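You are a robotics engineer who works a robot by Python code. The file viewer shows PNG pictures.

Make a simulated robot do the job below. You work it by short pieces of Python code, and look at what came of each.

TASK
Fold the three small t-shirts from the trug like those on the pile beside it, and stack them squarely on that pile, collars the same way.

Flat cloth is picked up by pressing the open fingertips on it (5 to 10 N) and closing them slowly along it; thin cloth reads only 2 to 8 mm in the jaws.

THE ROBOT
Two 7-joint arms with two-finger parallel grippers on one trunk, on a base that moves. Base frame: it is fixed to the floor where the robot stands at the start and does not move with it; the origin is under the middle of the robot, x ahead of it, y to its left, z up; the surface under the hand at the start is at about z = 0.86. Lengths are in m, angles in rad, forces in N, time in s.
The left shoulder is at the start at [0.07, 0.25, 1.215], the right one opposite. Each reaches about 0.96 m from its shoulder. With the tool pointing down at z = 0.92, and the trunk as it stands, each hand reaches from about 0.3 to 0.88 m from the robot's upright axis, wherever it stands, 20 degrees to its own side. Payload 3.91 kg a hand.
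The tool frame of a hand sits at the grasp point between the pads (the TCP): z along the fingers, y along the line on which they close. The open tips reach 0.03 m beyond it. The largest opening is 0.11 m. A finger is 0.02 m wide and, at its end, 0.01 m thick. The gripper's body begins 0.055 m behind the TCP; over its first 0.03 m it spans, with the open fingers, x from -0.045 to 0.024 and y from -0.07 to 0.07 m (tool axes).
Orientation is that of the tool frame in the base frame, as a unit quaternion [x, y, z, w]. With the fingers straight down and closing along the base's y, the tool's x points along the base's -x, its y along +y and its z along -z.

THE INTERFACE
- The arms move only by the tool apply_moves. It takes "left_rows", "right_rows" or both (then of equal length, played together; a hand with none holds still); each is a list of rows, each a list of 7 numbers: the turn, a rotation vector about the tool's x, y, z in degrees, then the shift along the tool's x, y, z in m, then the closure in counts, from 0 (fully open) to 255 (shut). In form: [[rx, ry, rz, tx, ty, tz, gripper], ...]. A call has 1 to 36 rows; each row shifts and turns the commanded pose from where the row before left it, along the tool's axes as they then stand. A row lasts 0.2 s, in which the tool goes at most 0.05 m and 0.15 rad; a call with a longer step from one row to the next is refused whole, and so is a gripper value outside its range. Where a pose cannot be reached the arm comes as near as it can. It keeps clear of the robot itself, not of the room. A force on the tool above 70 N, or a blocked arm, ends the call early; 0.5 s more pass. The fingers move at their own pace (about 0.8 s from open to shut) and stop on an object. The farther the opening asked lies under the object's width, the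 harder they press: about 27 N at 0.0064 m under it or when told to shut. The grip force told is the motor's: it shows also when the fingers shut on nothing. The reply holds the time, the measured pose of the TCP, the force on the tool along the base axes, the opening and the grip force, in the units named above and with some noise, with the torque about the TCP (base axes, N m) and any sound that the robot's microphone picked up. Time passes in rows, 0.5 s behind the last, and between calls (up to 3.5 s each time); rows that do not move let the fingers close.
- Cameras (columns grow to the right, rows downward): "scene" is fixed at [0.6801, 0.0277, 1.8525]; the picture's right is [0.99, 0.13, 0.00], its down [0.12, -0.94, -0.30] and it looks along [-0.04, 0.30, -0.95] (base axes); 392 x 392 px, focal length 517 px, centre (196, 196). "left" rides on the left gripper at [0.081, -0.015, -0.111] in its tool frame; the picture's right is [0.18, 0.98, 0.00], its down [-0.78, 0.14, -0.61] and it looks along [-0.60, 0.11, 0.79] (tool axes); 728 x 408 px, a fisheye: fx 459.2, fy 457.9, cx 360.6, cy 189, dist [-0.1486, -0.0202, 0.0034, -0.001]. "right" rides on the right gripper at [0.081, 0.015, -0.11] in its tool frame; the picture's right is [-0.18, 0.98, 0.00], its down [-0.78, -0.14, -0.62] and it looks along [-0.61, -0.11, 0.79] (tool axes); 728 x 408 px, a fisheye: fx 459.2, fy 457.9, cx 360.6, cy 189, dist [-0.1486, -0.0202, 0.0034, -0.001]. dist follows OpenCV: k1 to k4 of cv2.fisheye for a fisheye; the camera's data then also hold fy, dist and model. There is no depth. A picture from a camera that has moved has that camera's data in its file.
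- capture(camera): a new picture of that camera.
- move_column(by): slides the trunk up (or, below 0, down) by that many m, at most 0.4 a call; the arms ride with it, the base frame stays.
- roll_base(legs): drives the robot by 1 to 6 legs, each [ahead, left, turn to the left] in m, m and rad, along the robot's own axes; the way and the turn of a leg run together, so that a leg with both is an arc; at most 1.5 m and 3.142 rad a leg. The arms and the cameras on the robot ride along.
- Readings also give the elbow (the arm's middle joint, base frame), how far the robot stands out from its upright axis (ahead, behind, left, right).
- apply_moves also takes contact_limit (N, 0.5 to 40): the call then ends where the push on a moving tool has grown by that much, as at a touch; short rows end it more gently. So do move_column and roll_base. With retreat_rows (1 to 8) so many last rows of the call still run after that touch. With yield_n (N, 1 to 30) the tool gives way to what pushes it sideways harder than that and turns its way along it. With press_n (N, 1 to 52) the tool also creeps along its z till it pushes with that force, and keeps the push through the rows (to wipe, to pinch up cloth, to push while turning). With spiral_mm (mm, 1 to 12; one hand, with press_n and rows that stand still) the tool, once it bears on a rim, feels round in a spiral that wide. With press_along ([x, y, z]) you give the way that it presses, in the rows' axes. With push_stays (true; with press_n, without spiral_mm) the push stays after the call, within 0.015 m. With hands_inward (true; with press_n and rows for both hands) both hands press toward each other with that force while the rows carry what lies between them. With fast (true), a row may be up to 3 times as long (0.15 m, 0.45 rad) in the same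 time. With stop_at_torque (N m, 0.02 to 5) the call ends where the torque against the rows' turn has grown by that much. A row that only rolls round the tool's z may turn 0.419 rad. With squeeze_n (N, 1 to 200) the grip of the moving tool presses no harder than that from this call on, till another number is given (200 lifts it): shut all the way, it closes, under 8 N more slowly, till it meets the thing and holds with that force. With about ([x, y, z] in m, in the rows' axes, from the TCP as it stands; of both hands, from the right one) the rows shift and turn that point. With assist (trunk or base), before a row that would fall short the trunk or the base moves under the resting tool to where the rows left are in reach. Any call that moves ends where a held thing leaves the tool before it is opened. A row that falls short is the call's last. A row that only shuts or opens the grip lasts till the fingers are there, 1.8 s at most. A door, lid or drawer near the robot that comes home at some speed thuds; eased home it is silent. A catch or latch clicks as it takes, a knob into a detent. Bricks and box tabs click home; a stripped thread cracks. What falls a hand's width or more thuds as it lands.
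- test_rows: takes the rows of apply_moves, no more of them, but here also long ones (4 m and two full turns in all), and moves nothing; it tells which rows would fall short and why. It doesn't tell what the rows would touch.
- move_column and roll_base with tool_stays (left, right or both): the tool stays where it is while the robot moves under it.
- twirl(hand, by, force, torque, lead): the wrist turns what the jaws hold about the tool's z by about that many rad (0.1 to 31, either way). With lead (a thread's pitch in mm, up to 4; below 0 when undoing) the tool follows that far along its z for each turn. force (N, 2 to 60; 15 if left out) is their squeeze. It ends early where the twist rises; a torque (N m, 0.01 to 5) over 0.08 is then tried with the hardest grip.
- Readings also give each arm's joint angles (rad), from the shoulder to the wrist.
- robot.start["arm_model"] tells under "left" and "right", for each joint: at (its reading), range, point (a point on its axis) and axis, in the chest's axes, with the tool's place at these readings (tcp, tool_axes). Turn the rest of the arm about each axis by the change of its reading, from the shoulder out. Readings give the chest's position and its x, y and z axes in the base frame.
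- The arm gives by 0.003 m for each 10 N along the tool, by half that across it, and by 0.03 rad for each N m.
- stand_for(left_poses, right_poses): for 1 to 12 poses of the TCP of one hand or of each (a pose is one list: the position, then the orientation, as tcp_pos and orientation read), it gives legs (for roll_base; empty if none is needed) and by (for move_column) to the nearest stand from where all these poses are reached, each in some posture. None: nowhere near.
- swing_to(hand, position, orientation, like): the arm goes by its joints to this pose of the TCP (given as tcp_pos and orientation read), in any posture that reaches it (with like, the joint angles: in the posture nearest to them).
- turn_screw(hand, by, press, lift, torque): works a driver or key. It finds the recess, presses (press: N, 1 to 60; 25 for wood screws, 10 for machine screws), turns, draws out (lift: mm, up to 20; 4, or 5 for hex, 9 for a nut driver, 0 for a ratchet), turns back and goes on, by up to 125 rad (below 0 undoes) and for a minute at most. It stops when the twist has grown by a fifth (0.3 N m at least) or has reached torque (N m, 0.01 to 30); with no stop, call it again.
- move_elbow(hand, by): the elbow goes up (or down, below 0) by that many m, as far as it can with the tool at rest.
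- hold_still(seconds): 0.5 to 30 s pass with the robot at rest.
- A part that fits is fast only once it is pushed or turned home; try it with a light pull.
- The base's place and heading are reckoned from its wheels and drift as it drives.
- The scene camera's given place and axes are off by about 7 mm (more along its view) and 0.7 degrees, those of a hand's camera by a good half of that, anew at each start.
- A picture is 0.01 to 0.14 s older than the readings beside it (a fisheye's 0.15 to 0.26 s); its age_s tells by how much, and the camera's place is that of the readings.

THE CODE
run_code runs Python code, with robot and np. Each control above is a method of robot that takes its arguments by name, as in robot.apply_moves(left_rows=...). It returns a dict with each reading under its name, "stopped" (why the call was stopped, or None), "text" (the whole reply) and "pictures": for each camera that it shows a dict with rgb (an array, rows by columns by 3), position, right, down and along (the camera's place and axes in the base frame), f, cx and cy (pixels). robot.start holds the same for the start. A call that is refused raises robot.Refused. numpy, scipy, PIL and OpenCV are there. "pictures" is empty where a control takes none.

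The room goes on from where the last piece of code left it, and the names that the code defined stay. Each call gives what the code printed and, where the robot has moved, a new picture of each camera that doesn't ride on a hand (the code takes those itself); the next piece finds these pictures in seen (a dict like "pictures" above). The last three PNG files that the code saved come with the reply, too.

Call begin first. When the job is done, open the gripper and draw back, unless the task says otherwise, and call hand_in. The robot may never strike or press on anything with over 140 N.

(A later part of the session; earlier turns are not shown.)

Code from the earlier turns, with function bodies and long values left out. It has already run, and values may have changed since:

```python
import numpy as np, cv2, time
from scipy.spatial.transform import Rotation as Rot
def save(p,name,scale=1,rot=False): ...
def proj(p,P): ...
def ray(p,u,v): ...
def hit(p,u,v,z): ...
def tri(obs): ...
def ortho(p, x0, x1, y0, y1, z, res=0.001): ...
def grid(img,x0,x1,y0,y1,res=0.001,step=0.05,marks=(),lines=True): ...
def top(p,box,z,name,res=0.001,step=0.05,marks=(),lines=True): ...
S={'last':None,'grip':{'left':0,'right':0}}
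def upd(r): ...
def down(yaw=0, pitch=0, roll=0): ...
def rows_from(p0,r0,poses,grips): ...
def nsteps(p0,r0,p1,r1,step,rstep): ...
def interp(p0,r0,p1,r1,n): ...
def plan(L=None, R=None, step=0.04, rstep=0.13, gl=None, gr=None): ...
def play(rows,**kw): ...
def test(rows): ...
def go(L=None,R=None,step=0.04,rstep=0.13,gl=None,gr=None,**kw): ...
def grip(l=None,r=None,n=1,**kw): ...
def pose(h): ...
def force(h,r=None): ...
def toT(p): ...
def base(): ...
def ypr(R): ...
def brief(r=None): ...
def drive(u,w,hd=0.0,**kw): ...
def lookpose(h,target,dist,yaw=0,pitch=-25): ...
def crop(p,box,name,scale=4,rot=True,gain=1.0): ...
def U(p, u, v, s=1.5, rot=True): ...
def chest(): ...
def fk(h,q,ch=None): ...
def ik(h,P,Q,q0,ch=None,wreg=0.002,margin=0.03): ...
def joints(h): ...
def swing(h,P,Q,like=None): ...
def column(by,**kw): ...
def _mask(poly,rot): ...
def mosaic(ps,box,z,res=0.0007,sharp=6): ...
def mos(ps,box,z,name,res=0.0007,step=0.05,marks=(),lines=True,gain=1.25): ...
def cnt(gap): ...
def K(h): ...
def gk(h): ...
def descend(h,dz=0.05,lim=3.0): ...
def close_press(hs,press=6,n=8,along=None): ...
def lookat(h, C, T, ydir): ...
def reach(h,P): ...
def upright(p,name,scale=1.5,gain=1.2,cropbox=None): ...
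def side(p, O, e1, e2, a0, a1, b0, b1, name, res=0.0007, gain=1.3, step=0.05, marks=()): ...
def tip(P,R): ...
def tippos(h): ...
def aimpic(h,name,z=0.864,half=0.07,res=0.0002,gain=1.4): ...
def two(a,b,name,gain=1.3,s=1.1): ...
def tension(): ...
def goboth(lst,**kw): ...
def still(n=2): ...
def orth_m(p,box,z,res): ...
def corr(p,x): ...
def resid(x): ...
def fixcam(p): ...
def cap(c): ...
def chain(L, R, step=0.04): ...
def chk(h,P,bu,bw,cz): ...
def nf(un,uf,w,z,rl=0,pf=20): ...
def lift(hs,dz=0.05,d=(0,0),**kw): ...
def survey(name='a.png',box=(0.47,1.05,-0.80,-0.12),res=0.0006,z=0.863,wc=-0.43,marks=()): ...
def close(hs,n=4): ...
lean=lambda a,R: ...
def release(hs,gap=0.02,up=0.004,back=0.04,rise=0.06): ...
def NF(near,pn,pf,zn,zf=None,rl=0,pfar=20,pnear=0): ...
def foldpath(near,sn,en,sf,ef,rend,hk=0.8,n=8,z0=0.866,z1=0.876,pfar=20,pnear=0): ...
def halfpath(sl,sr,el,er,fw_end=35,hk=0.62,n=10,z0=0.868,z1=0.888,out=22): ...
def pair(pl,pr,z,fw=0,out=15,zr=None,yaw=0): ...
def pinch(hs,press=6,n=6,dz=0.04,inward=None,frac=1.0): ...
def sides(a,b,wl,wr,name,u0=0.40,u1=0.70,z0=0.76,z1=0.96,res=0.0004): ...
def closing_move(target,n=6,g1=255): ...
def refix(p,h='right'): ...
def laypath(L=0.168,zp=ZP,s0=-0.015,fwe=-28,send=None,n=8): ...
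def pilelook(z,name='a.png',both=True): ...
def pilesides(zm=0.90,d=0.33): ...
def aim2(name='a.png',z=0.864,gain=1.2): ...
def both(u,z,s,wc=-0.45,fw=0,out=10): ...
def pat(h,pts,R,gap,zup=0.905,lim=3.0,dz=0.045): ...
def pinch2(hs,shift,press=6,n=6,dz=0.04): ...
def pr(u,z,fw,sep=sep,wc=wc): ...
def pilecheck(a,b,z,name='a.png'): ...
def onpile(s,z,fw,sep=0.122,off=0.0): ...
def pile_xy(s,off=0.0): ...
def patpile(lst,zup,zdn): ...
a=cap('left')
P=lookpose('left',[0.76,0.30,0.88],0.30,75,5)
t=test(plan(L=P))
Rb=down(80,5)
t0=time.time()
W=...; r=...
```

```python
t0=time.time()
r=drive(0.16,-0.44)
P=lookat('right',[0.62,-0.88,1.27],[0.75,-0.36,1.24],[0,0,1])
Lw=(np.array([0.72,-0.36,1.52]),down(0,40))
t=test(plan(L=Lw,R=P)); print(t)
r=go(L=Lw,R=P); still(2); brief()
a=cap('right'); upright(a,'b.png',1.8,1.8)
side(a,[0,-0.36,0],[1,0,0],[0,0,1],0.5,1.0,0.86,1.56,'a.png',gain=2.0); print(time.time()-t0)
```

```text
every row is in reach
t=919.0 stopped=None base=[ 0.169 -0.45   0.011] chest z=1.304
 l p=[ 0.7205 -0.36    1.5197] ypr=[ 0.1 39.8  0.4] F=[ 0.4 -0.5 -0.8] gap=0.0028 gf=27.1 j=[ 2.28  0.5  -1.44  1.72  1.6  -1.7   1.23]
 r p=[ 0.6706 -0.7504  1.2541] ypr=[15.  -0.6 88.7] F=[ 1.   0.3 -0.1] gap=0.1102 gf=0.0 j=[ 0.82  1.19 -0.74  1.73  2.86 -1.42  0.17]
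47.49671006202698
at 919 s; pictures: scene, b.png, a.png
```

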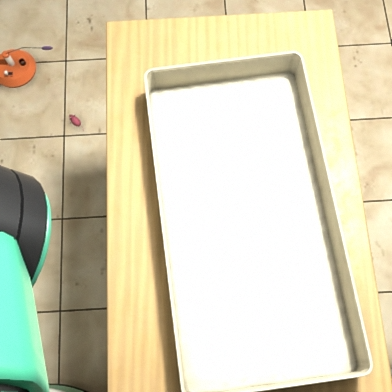

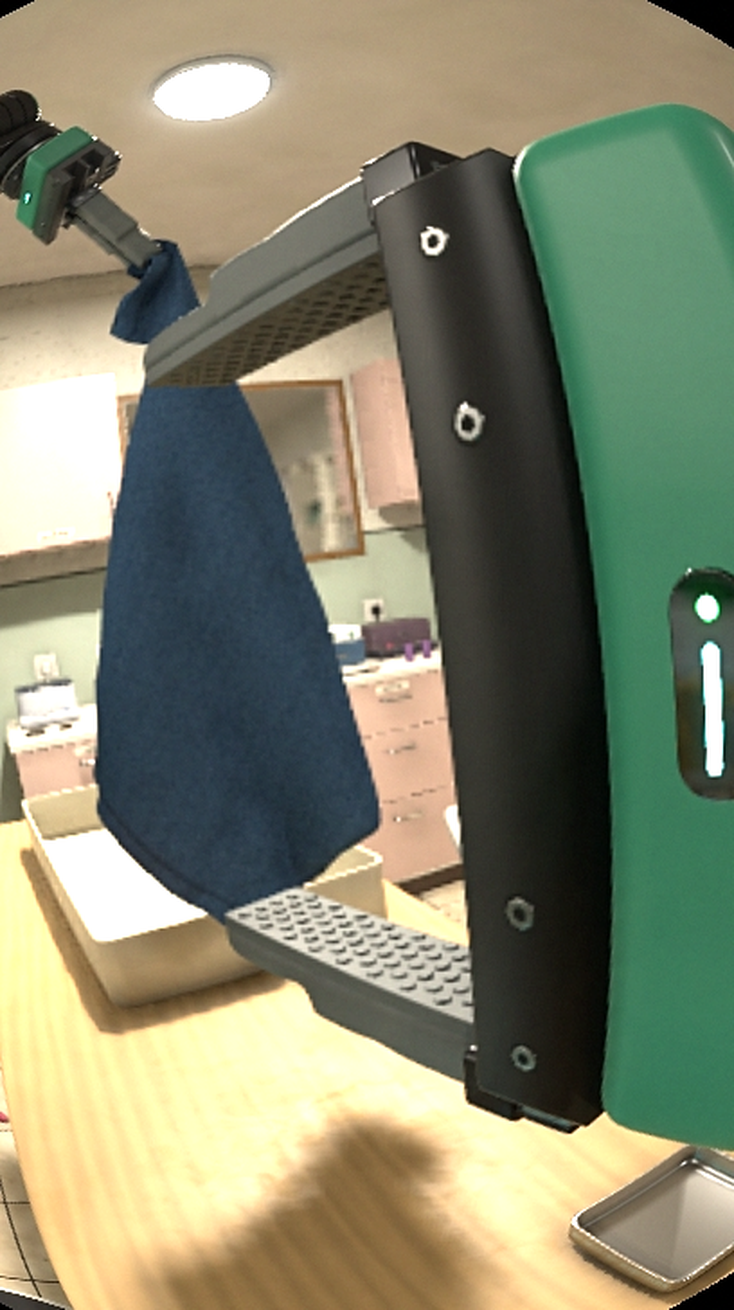

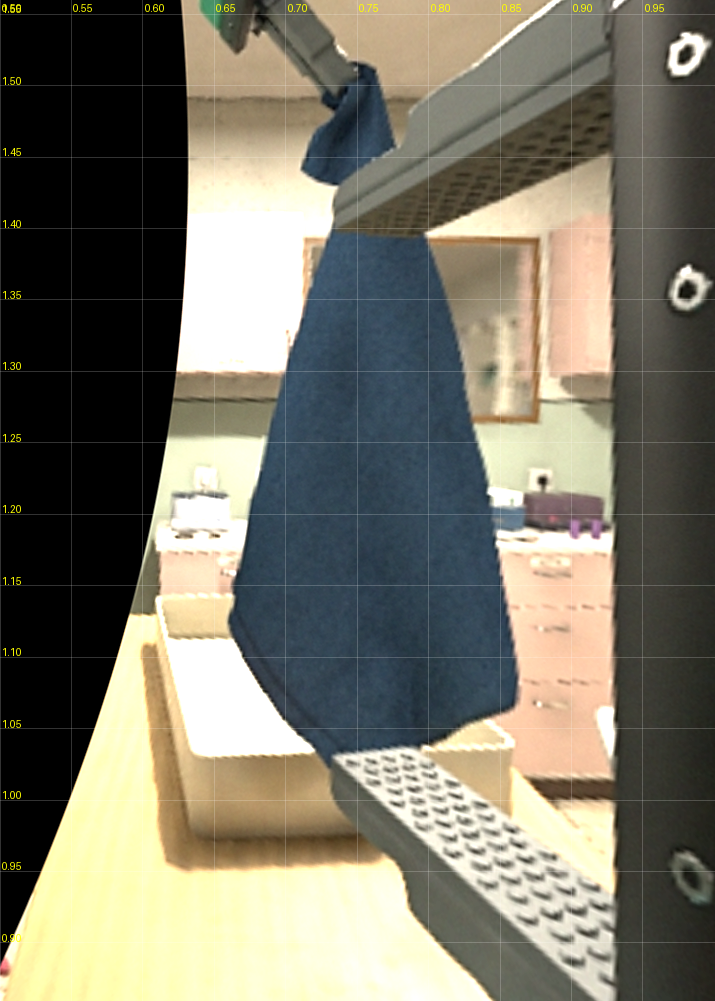

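```python
t0=time.time()
W=[(np.array([0.73,-0.37,1.48]),down(0,20)),(np.array([0.73,-0.38,1.47]),Rot.from_euler('y',-20,degrees=True)*down(-90,0)),(np.array([0.73,-0.38,1.47]),down(-175,-20))]
t=chain(W,None); print(t)
r=go(L=W,rstep=0.12); still(3); brief()
a=cap('right'); upright(a,'b.png',2,2.0)
P=lookat('right',[0.64,-0.72,1.26],[0.73,-0.38,1.20],[0,0,1]); t=test(plan(R=P)); print(t)
r=go(R=P); still(1); b=cap('right'); upright(b,'a.png',2,2.0); print(time.time()-t0)
```

```text
every row is in reach
t=926.5 stopped=None base=[ 0.169 -0.45   0.011] chest z=1.304
 l p=[ 0.7305 -0.3807  1.4698] ypr=[-175.2  -20.2    0.5] F=[ 0.1  0.1 -0.8] gap=0.0026 gf=27.6 j=[ 2.2   0.41 -1.48  1.57  1.82 -1.78 -1.88]
 r p=[ 0.6706 -0.7504  1.254 ] ypr=[15.  -0.6 88.7] F=[-0.6  0.5  0.2] gap=0.1102 gf=0.1 j=[ 0.82  1.19 -0.74  1.73  2.86 -1.42  0.17]
every row is in reach
44.32721447944641
at 929 s; pictures: scene, b.png, a.png
```

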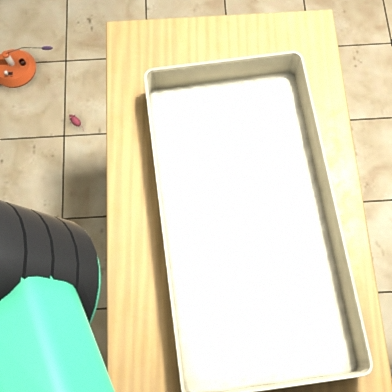

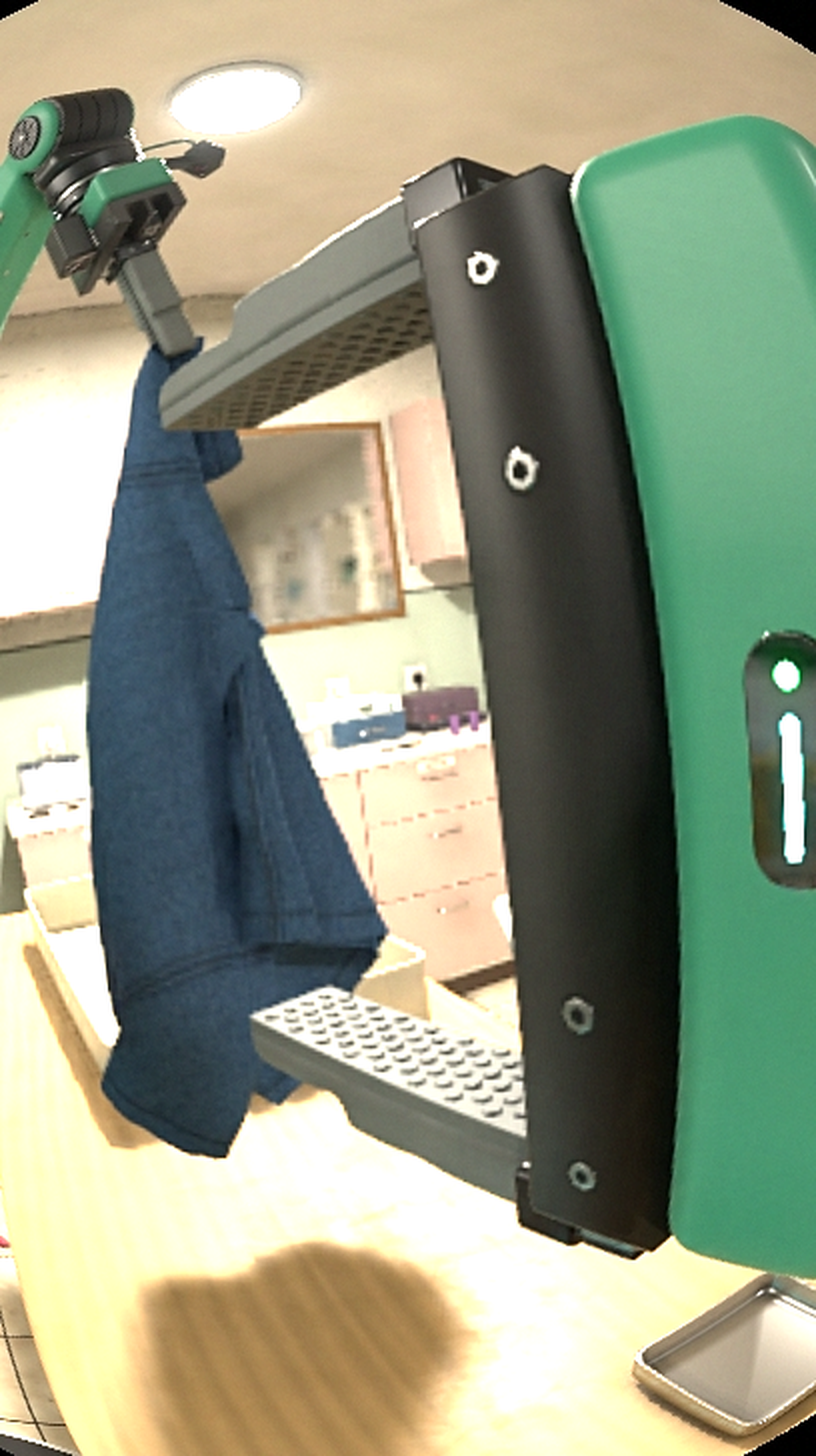

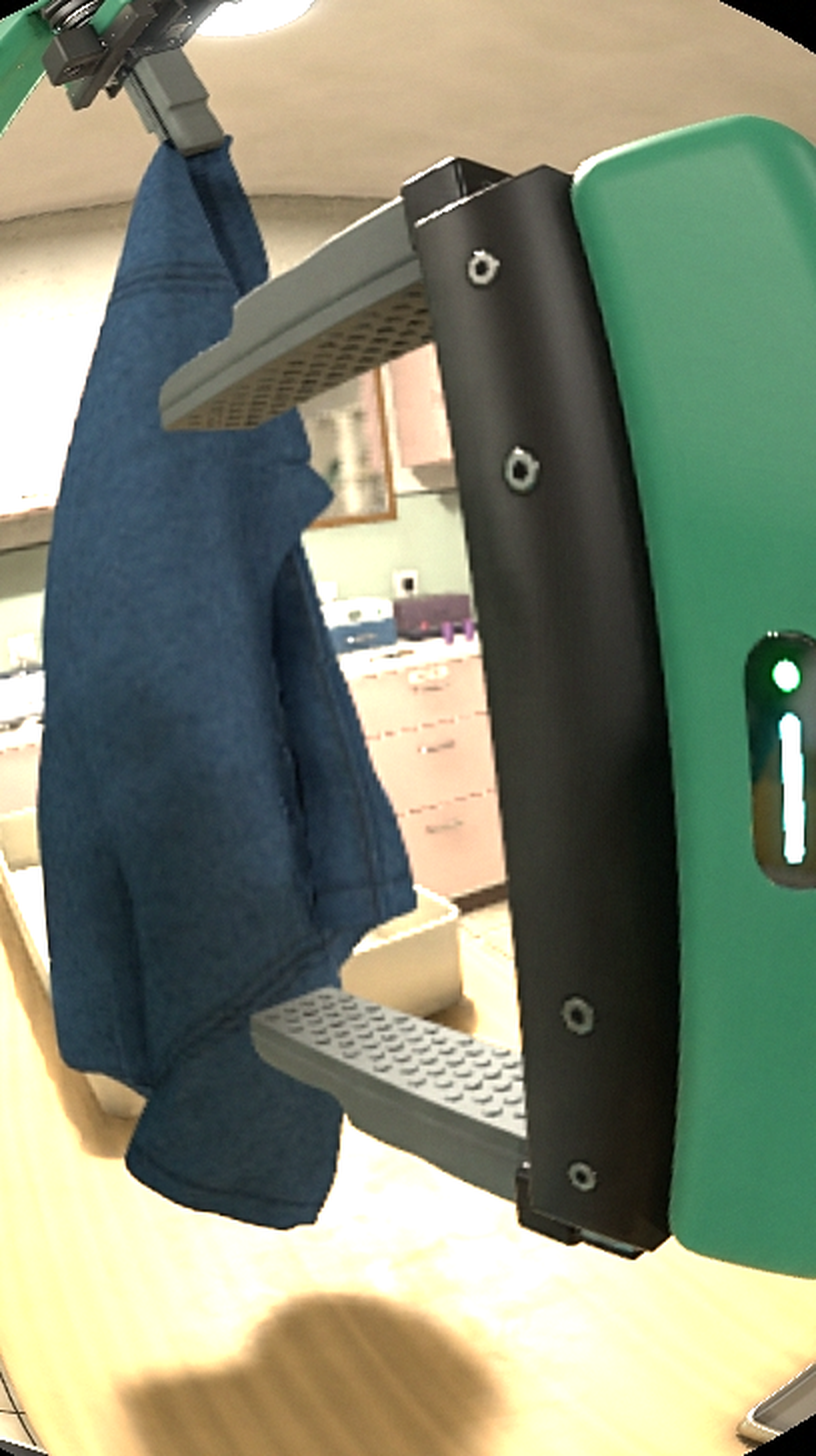

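```python
t0=time.time()
P=lookat('right',[0.76,-0.68,1.26],[0.745,-0.40,1.22],[0,0,1]); t=test(plan(R=P)); print(t,P[0])
r=go(R=P); still(1); b=cap('right')
im=np.rot90(np.asarray(b['rgb']).astype(float),upright(b,'a.png',2,2.2))
c=im[120:560,0:260].sum(2); lo,hi=np.percentile(c[c<250],[1,99.5]); c=np.clip((c-lo)/(hi-lo),0,1)*255
save(np.stack([c]*3,-1),'b.png',3); print(time.time()-t0)
```

```text
every row is in reach [ 0.7703694  -0.54614413  1.2306558 ]
13.208296298980713
at 933 s; pictures: scene, a.png, b.png
```

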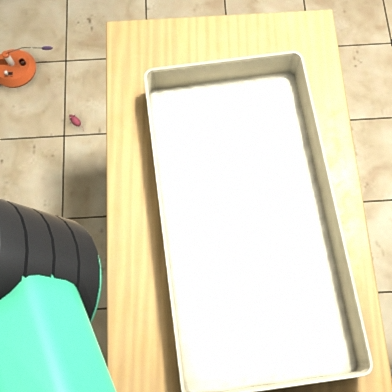

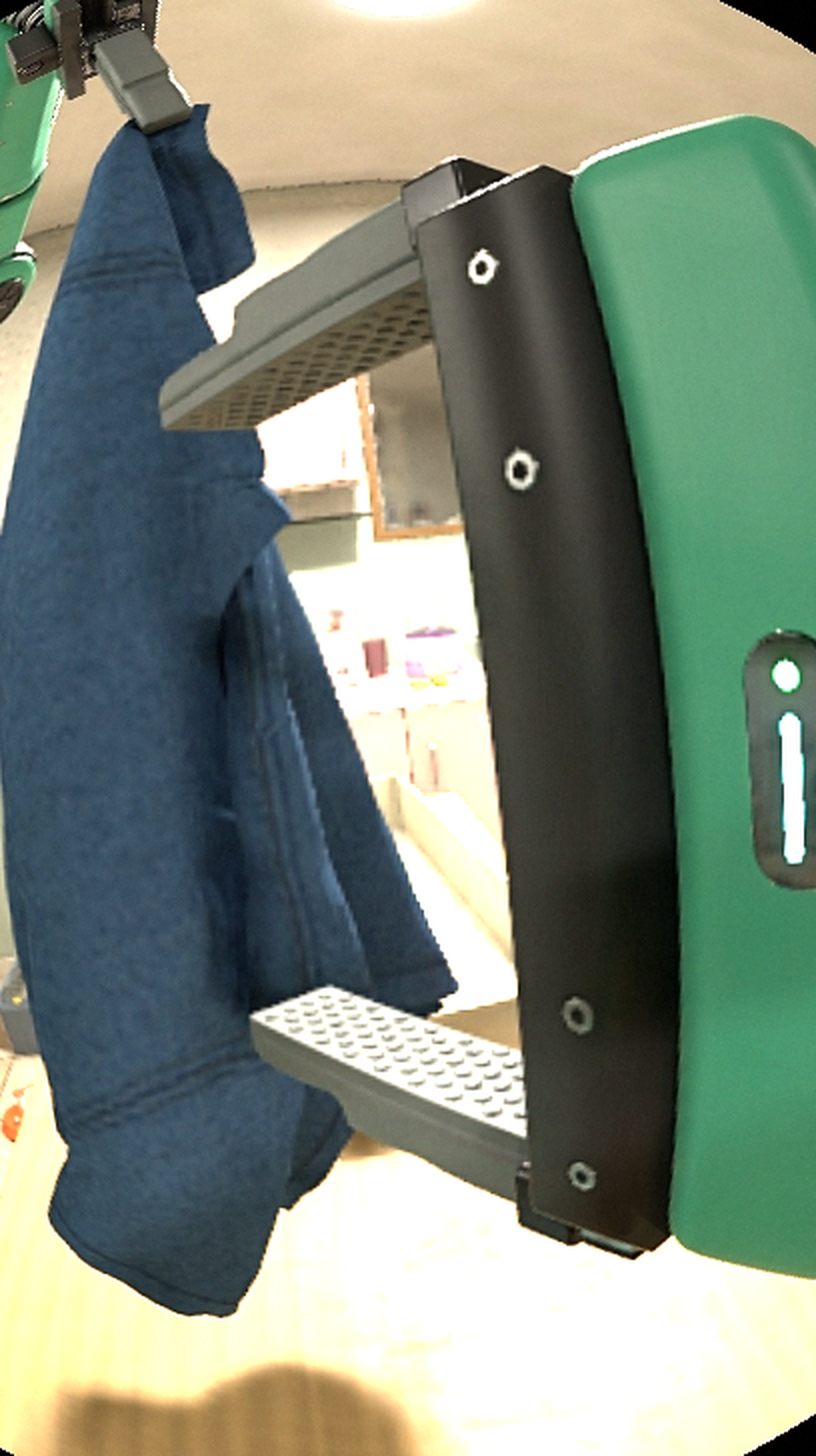

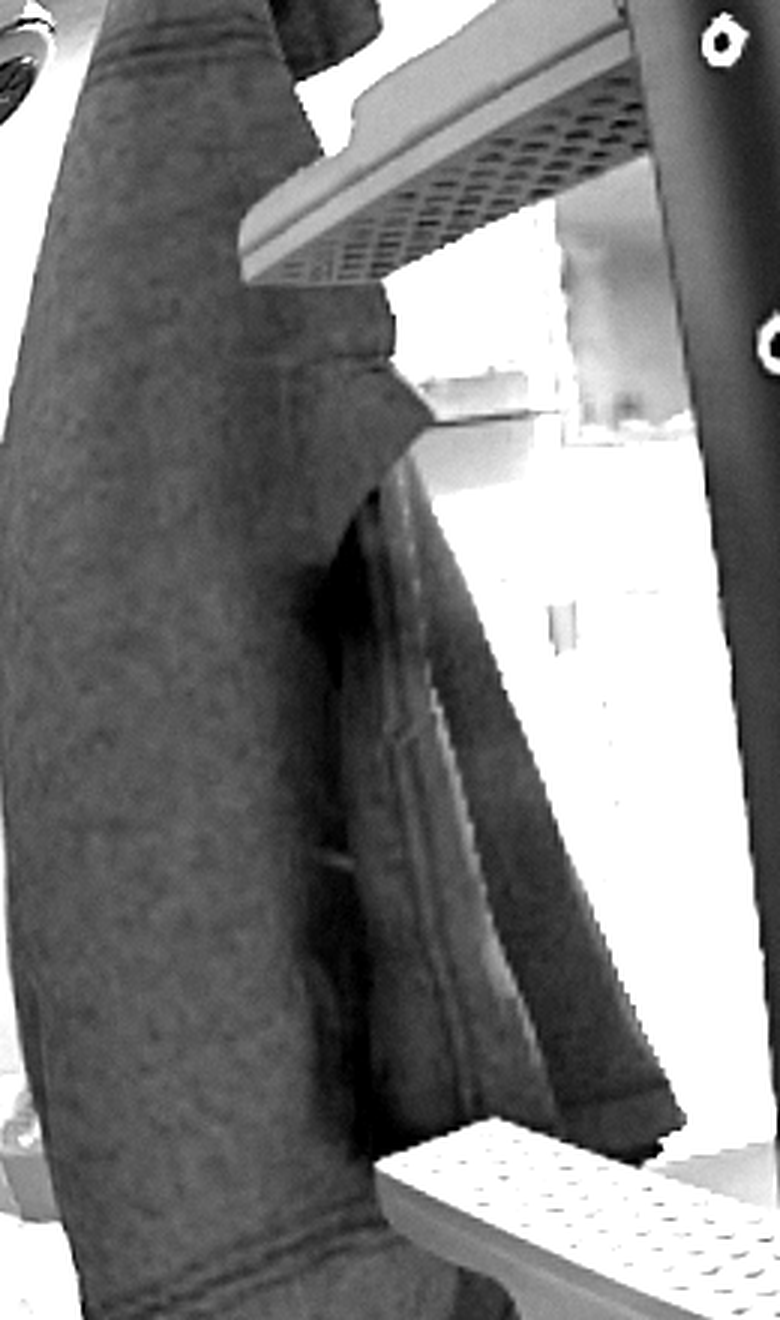

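```python
t0=time.time()
r=go(R=[(np.array([0.68,-0.8,1.25]),down(10,0,45)),(np.array([0.62,-0.98,1.25]),down(0,0))],step=0.048,rstep=0.145)
W=[(np.array([0.70,-0.33,1.46]),Rot.from_euler('y',-20,degrees=True)*down(-90,0)),(np.array([0.70,-0.29,1.44]),down(0,20))]
W2=[(np.array([0.70,-0.275,1.37]),down(0,20)),(np.array([0.70,-0.47,1.11]),down(0,10)),(np.array([0.70,-0.665,0.925]),down(0,0,-10))]
t=chain(W+W2,None); print(t)
if 'every' in t:
    r=go(L=W,rstep=0.12); still(3); brief()
    r=go(L=W2,step=0.03); brief()
    r=grip(l=cnt(0.04)); r=lift(['left'],0.14)
    r=go(L=(np.array([0.68,-0.4,1.2]),down(0,0)),step=0.048,rstep=0.145)
    def survey(name='a.png',box=(0.47,1.05,-0.80,-0.12),res=0.0006,z=0.863,wc=-0.43,marks=(),gain=1.5):
        r=go(L=(np.array([0.64,wc+0.125,1.28]),down(0,-28)),R=(np.array([0.64,wc-0.125,1.28]),down(0,-28)),gl=0,gr=0,step=0.048,rstep=0.145); still(1)
        a=cap('left'); b=cap('right')
        r=go(L=(np.array([0.78,wc+0.125,1.26]),down(0,-18)),R=(np.array([0.78,wc-0.125,1.26]),down(0,-18)),step=0.048,rstep=0.145); still(1)
        c=cap('left'); d=cap('right'); S['sv']=[a,b,c,d]
        return mos([a,b,c,d],box,z,name,res,marks=marks,gain=gain)
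    m=survey(wc=-0.45,z=0.868)
print(time.time()-t0)
```

```text
every row is in reach
t=943.6 stopped=None base=[ 0.169 -0.45   0.011] chest z=1.304
 l p=[ 0.6998 -0.2899  1.441 ] ypr=[ 0.1 20.   0.1] F=[ 0.2  0.4 -1.2] gap=0.0026 gf=26.3 j=[ 2.43  0.65 -1.8   1.8   1.98 -1.57  1.09]
 r p=[ 0.6193 -0.9783  1.25  ] ypr=[ 0.2 -0.1  0.4] F=[ 1.2 -0.8  0.4] gap=0.1102 gf=0.1 j=[ 1.16  1.49 -0.76  1.88  1.67 -1.96  0.4 ]
t=949.3 stopped=None base=[ 0.169 -0.45   0.011] chest z=1.302
 l p=[ 0.6996 -0.6662  0.9256] ypr=[ 0.2 -0.1 -9.8] F=[-0.2  0.5  0. ] gap=0.0026 gf=27.8 j=[ 1.49 -0.22 -2.    1.2   1.68 -0.98  1.41]
 r p=[ 0.6193 -0.9787  1.2498] ypr=[ 0.2 -0.1  0.4] F=[-0.5 -0.5 -0.8] gap=0.1102 gf=0.1 j=[ 1.16  1.49 -0.75  1.88  1.67 -1.97  0.41]
95.58549165725708
at 961 s; pictures: scene, a.png
```

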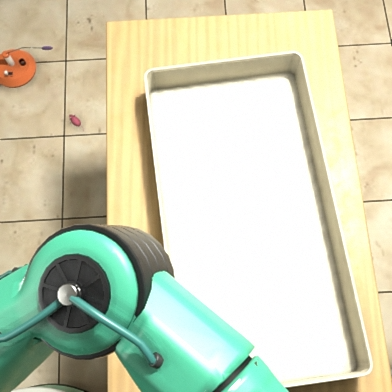

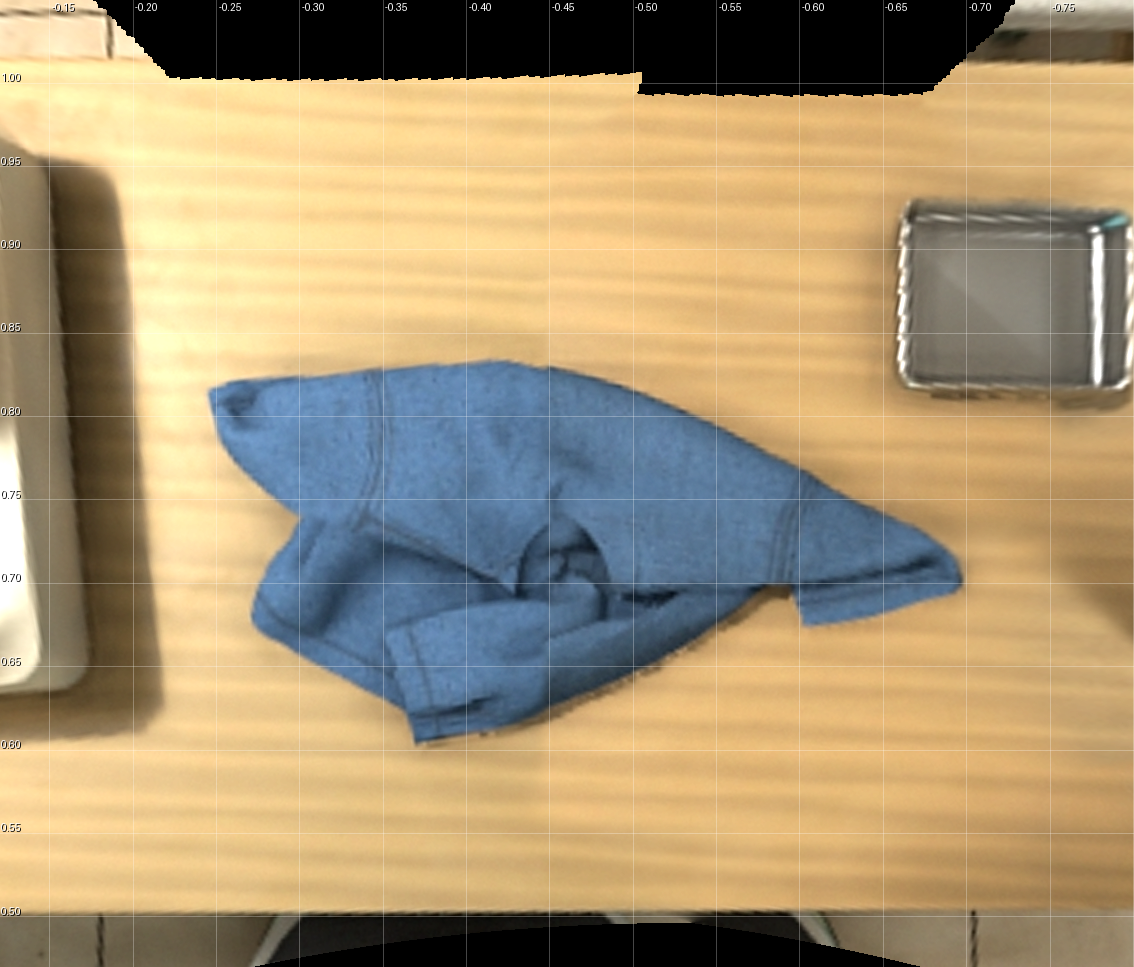

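```python
t0=time.time()
def enh(p,name,box=(150,110,600,408),s=3):
    a=np.asarray(p['rgb'])[::-1,::-1].astype(float)[box[1]:box[3],box[0]:box[2]]
    m=a[...,2]>a[...,0]*1.3; hi=np.percentile(a[m][:,2],99.5); save(np.clip(a/hi,0,1)**0.9*255,name,s)
PLk=lookpose('left',[0.72,-0.46,0.885],0.22,0,-12)
r=go(L=PLk,R=(np.array([0.66,-0.78,1.2]),down(0,0))); still(1); a=cap('left'); enh(a,'a.png')
PLk=lookpose('left',[0.715,-0.46,0.885],0.23,0,25)
r=go(L=PLk); still(1); b=cap('left'); enh(b,'b.png'); print(time.time()-t0)
```

```text
10.777268171310425
at 966 s; pictures: scene, a.png, b.png
```

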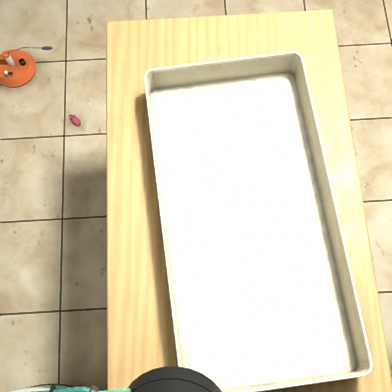

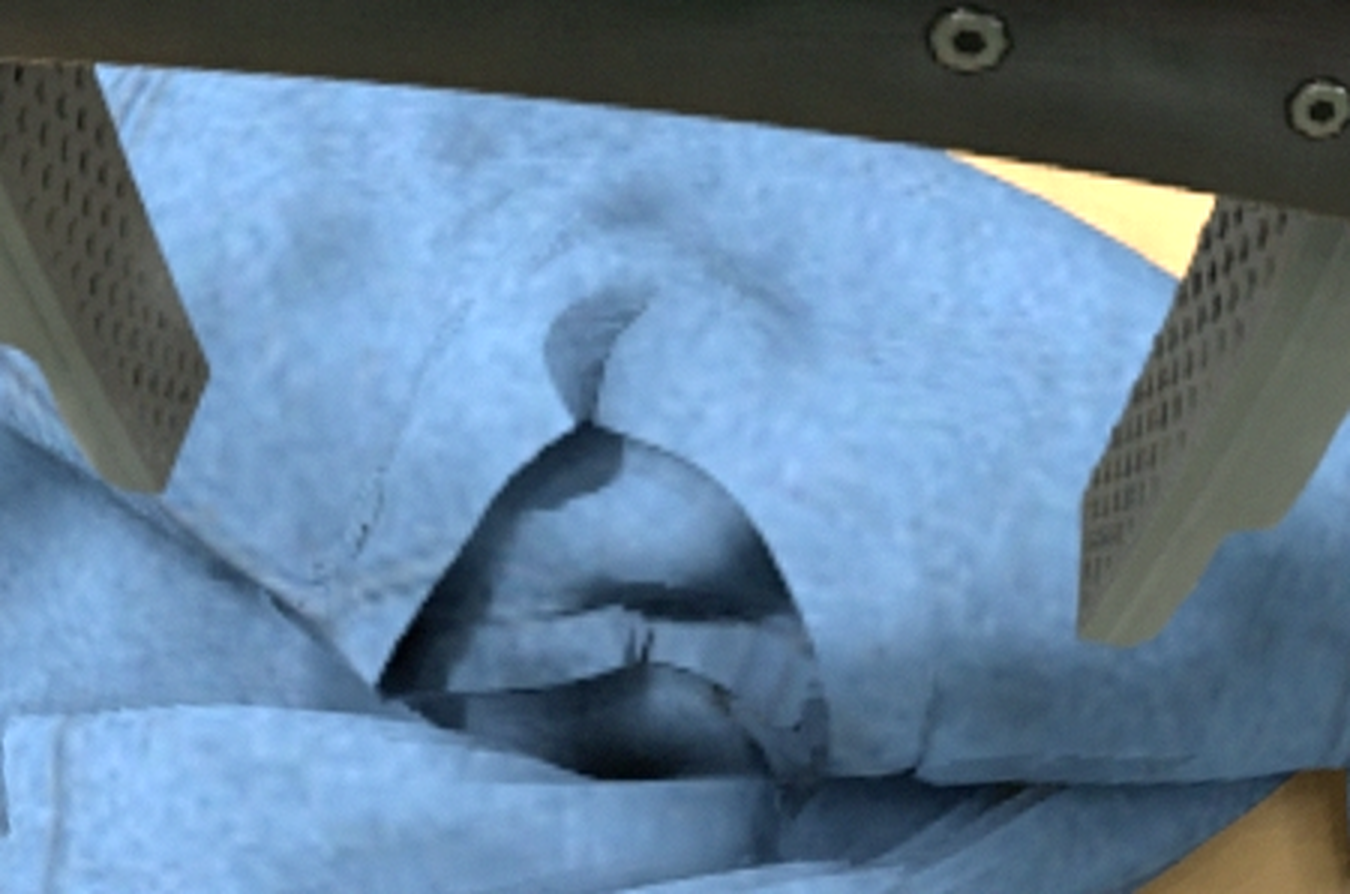

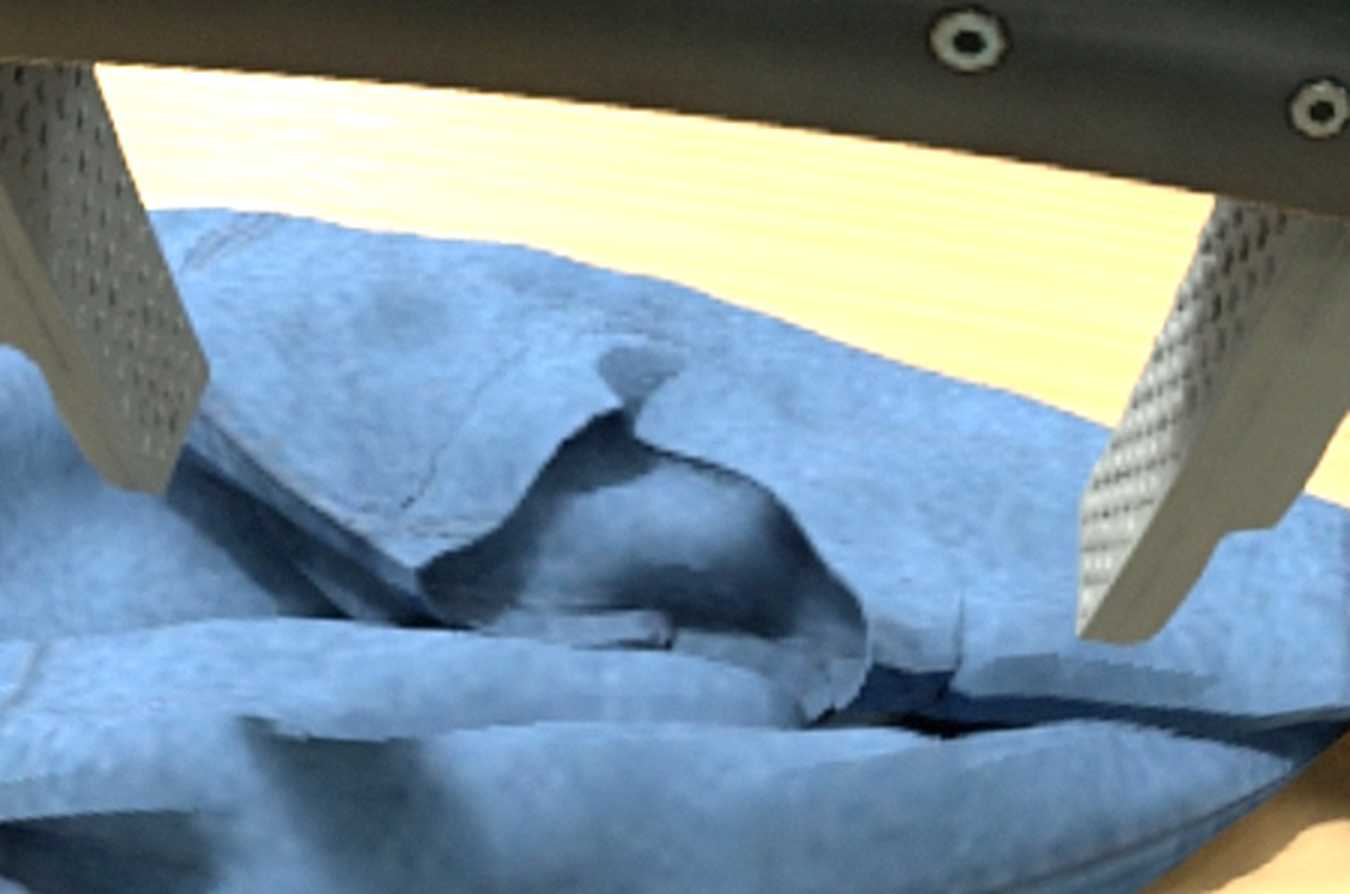

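```python
t0=time.time()
r=go(R=(np.array([0.62,-0.98,1.22]),down(0,0)),L=tip([0.68,-0.55,1.02],down(0,10)))
W=[tip([0.706,-0.682,0.97],down(0,0)),tip([0.706,-0.684,0.90],down(0,0))]
print(chain(W+[tip([0.706,-0.684,0.862],down(0,0))],None))
r=go(L=W,gl=cnt(0.04)); still(1); brief()
p,im=aimpic('left','a.png',0.864,gain=1.5)
```

```text
every row is in reach
t=970.8 stopped=None base=[ 0.169 -0.45   0.011] chest z=1.309
 l p=[ 0.7055 -0.6817  0.9303] ypr=[-0.2 -0.4 -0.1] F=[ 0.2 -0.6 -0.1] gap=0.0407 gf=0.1 j=[ 1.45 -0.35 -1.98  1.    1.68 -1.2   1.34]
 r p=[ 0.6215 -0.9782  1.2207] ypr=[-0.3 -0.2  0. ] F=[ 0.   0.1 -0.3] gap=0.1102 gf=0.0 j=[ 2.09  1.53 -1.82  1.91  1.68 -1.82  0.4 ]
at 971 s; pictures: scene, a.png
```

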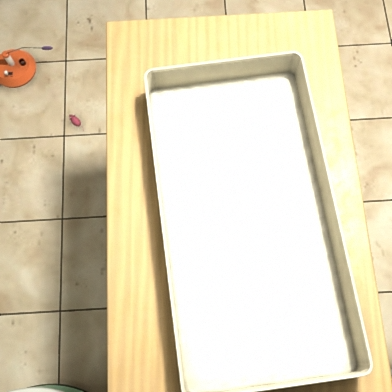

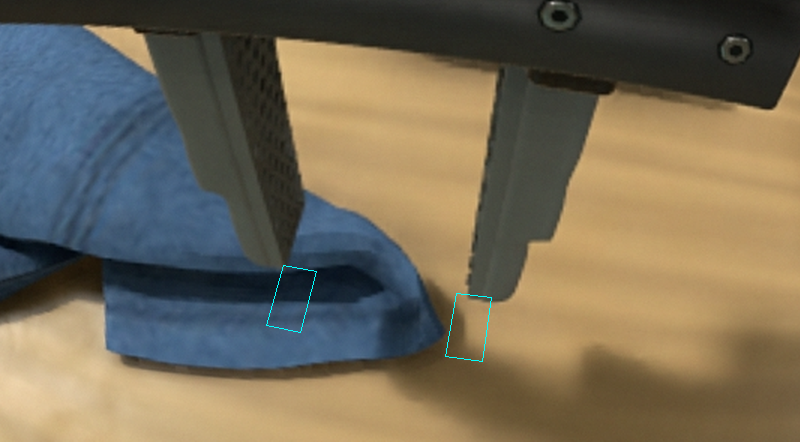

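```python
t0=time.time()
r=go(L=tip([0.709,-0.688,0.89],down(0,0)))
r=pinch(['left'],n=5); brief()
W=[(np.array([0.71,-0.56,1.10]),down(0,10)),(np.array([0.72,-0.42,1.44]),down(0,20)),(np.array([0.72,-0.46,1.45]),Rot.from_euler('y',-20,degrees=True)*down(-90,0)),(np.array([0.71,-0.57,1.44]),down(-175,-20))]
W2=[(np.array([0.71,-0.60,1.37]),down(-175,-20)),(np.array([0.71,-0.42,1.11]),down(-175,-10)),(np.array([0.71,-0.255,0.925]),down(-175,0))]
t=chain(W+W2,None); print(t)
if 'every' in t and r['left_finger_gap']>0.0012:
    r=go(L=W,rstep=0.12); still(3); brief()
    r=go(L=W2,step=0.03); brief()
    r=grip(l=cnt(0.04)); r=lift(['left'],0.14)
    r=go(L=(np.array([0.68,-0.28,1.2]),down(-80,0)),step=0.048,rstep=0.145)
    m=survey(wc=-0.44,z=0.868)
print(time.time()-t0)
```

```text
touch [array([ 0.7114, -0.6898,  0.8642])] True
t=980.9 stopped=None base=[ 0.169 -0.45   0.011] chest z=1.307
 l p=[ 0.711  -0.6886  0.8939] ypr=[0.1 0.5 0.1] F=[-0.6  0.5  6.6] gap=0.0075 gf=4.1 j=[ 1.35 -0.37 -1.96  0.9   1.58 -1.2   1.31]
 r p=[ 0.62   -0.9782  1.2211] ypr=[-0.3 -0.2  0. ] F=[ 0.4 -0.4  0.3] gap=0.1102 gf=0.0 j=[ 2.09  1.53 -1.82  1.91  1.68 -1.82  0.4 ]
every row is in reach
t=992.4 stopped=None base=[ 0.169 -0.45   0.011] chest z=1.307
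 l p=[ 0.7102 -0.5699  1.4385] ypr=[-175.   -19.4   -0. ] F=[ 0.3 -0.7 -0.6] gap=0.0027 gf=26.9 j=[ 2.14 -0.02 -1.44  1.32  1.75 -1.78 -1.7 ]
 r p=[ 0.6209 -0.9779  1.2212] ypr=[-0.3 -0.2  0. ] F=[0.1 0.5 0.3] gap=0.1102 gf=0.1 j=[ 2.09  1.53 -1.82  1.91  1.68 -1.82  0.4 ]
t=998.3 stopped=None base=[ 0.169 -0.45   0.011] chest z=1.307
 l p=[ 0.7133 -0.2565  0.9241] ypr=[-1.749e+02 -4.000e-01 -1.000e-01] F=[-0.3  0.2  0.3] gap=0.0027 gf=27.2 j=[ 1.46  0.7  -1.93  1.8   1.36 -1.17 -1.89]
 r p=[ 0.6209 -0.9779  1.2211] ypr=[-0.3 -0.2  0. ] F=[-0.3  0.3 -0.2] gap=0.1102 gf=0.0 j=[ 2.09  1.53 -1.82  1.91  1.68 -1.82  0.4 ]
140.45215511322021
at 1009 s; pictures: scene, a.png
```

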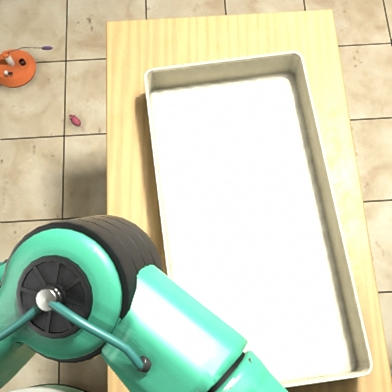

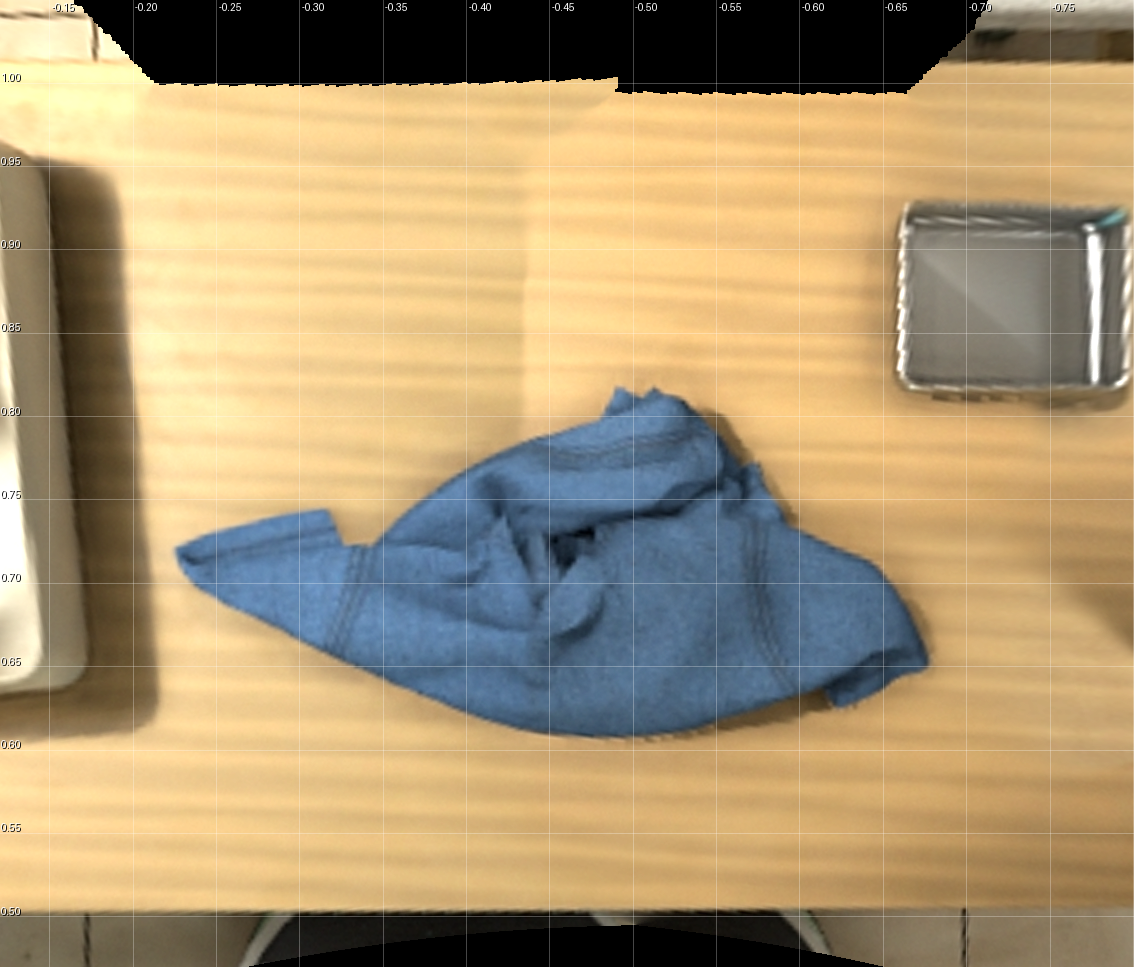

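```python
t0=time.time()
PLk=lookpose('left',[0.722,-0.34,0.88],0.24,-150,10); PRk=lookpose('right',[0.742,-0.572,0.88],0.24,150,10)
L=[(np.array([0.74,-0.28,1.12]),down(-75,0)),PLk]; R=[(np.array([0.76,-0.62,1.12]),down(75,0)),PRk]
t=test(plan(L=L,R=R)); print(t,PLk[0],PRk[0])
r=go(L=L,R=R,step=0.048,rstep=0.145); still(1); a=cap('left'); b=cap('right')
save(np.clip(a['rgb']*1.5,0,255),'a.png',1.5,True); save(np.clip(b['rgb']*1.5,0,255),'b.png',1.5,True); SA,SB=a,b
print(time.time()-t0)
```

```text
every row is in reach [ 0.7642711  -0.31631744  0.97353492] [ 0.78442148 -0.59576939  0.97451973]
9.436749935150146
at 1015 s; pictures: scene, a.png, b.png
```

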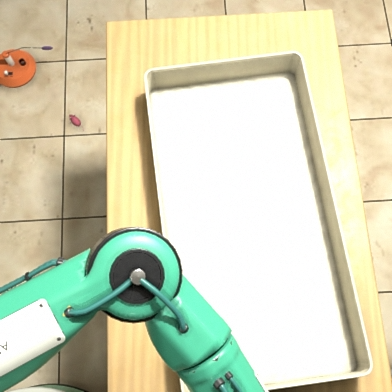

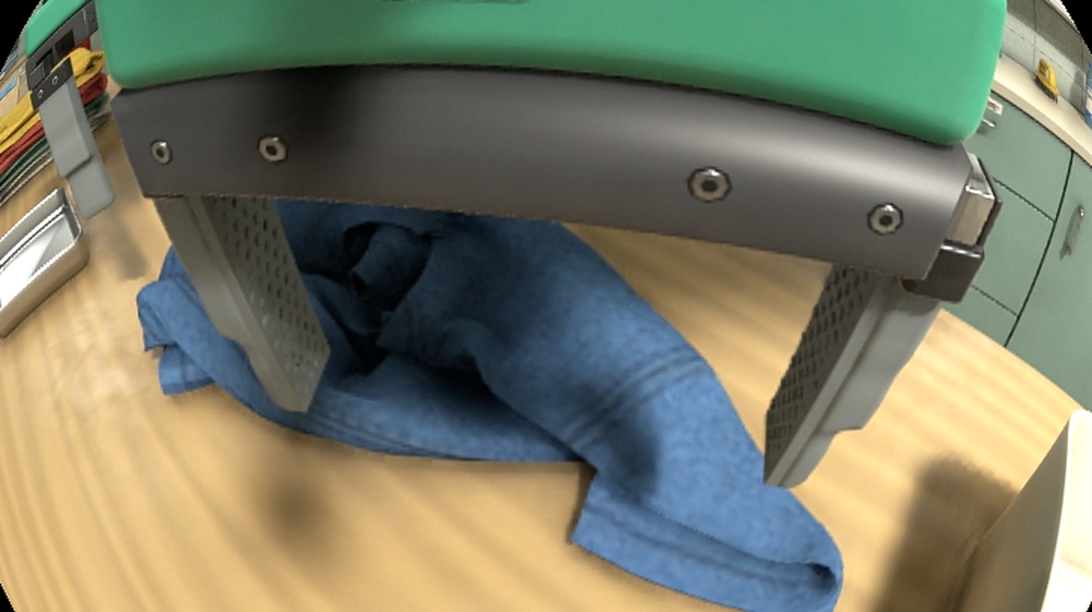

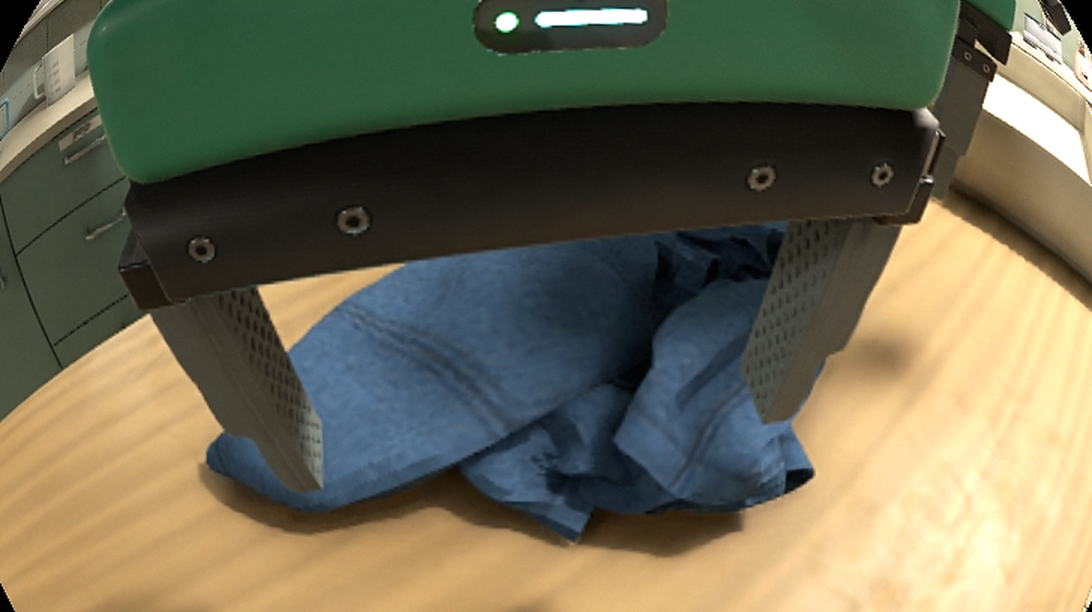

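```python
brief()
a=cap('left'); b=cap('right'); two(a,b,'b.png',1.6)
mos([a,b],(0.55,0.95,-0.72,-0.18),0.872,'a.png',0.0005,gain=1.8)
save(np.asarray(cap('scene')['rgb']),'c.png',2.5)
```

```text
t=1014.6 stopped=None base=[ 0.169 -0.45   0.011] chest z=1.309
 l p=[ 0.7645 -0.3177  0.9726] ypr=[-150.1    9.9    0. ] F=[-0.1  0.  -0.1] gap=0.1096 gf=0.0 j=[ 1.51  0.52 -1.86  1.56  1.7  -1.25 -1.64]
 r p=[ 0.7818 -0.5958  0.9734] ypr=[1.496e+02 1.010e+01 1.000e-01] F=[-0.8 -0.1 -0.9] gap=0.1102 gf=0.1 j=[ 1.46  0.57 -1.78  1.52  1.67 -1.31 -1.69]
at 1015 s; pictures: b.png, a.png, c.png
```

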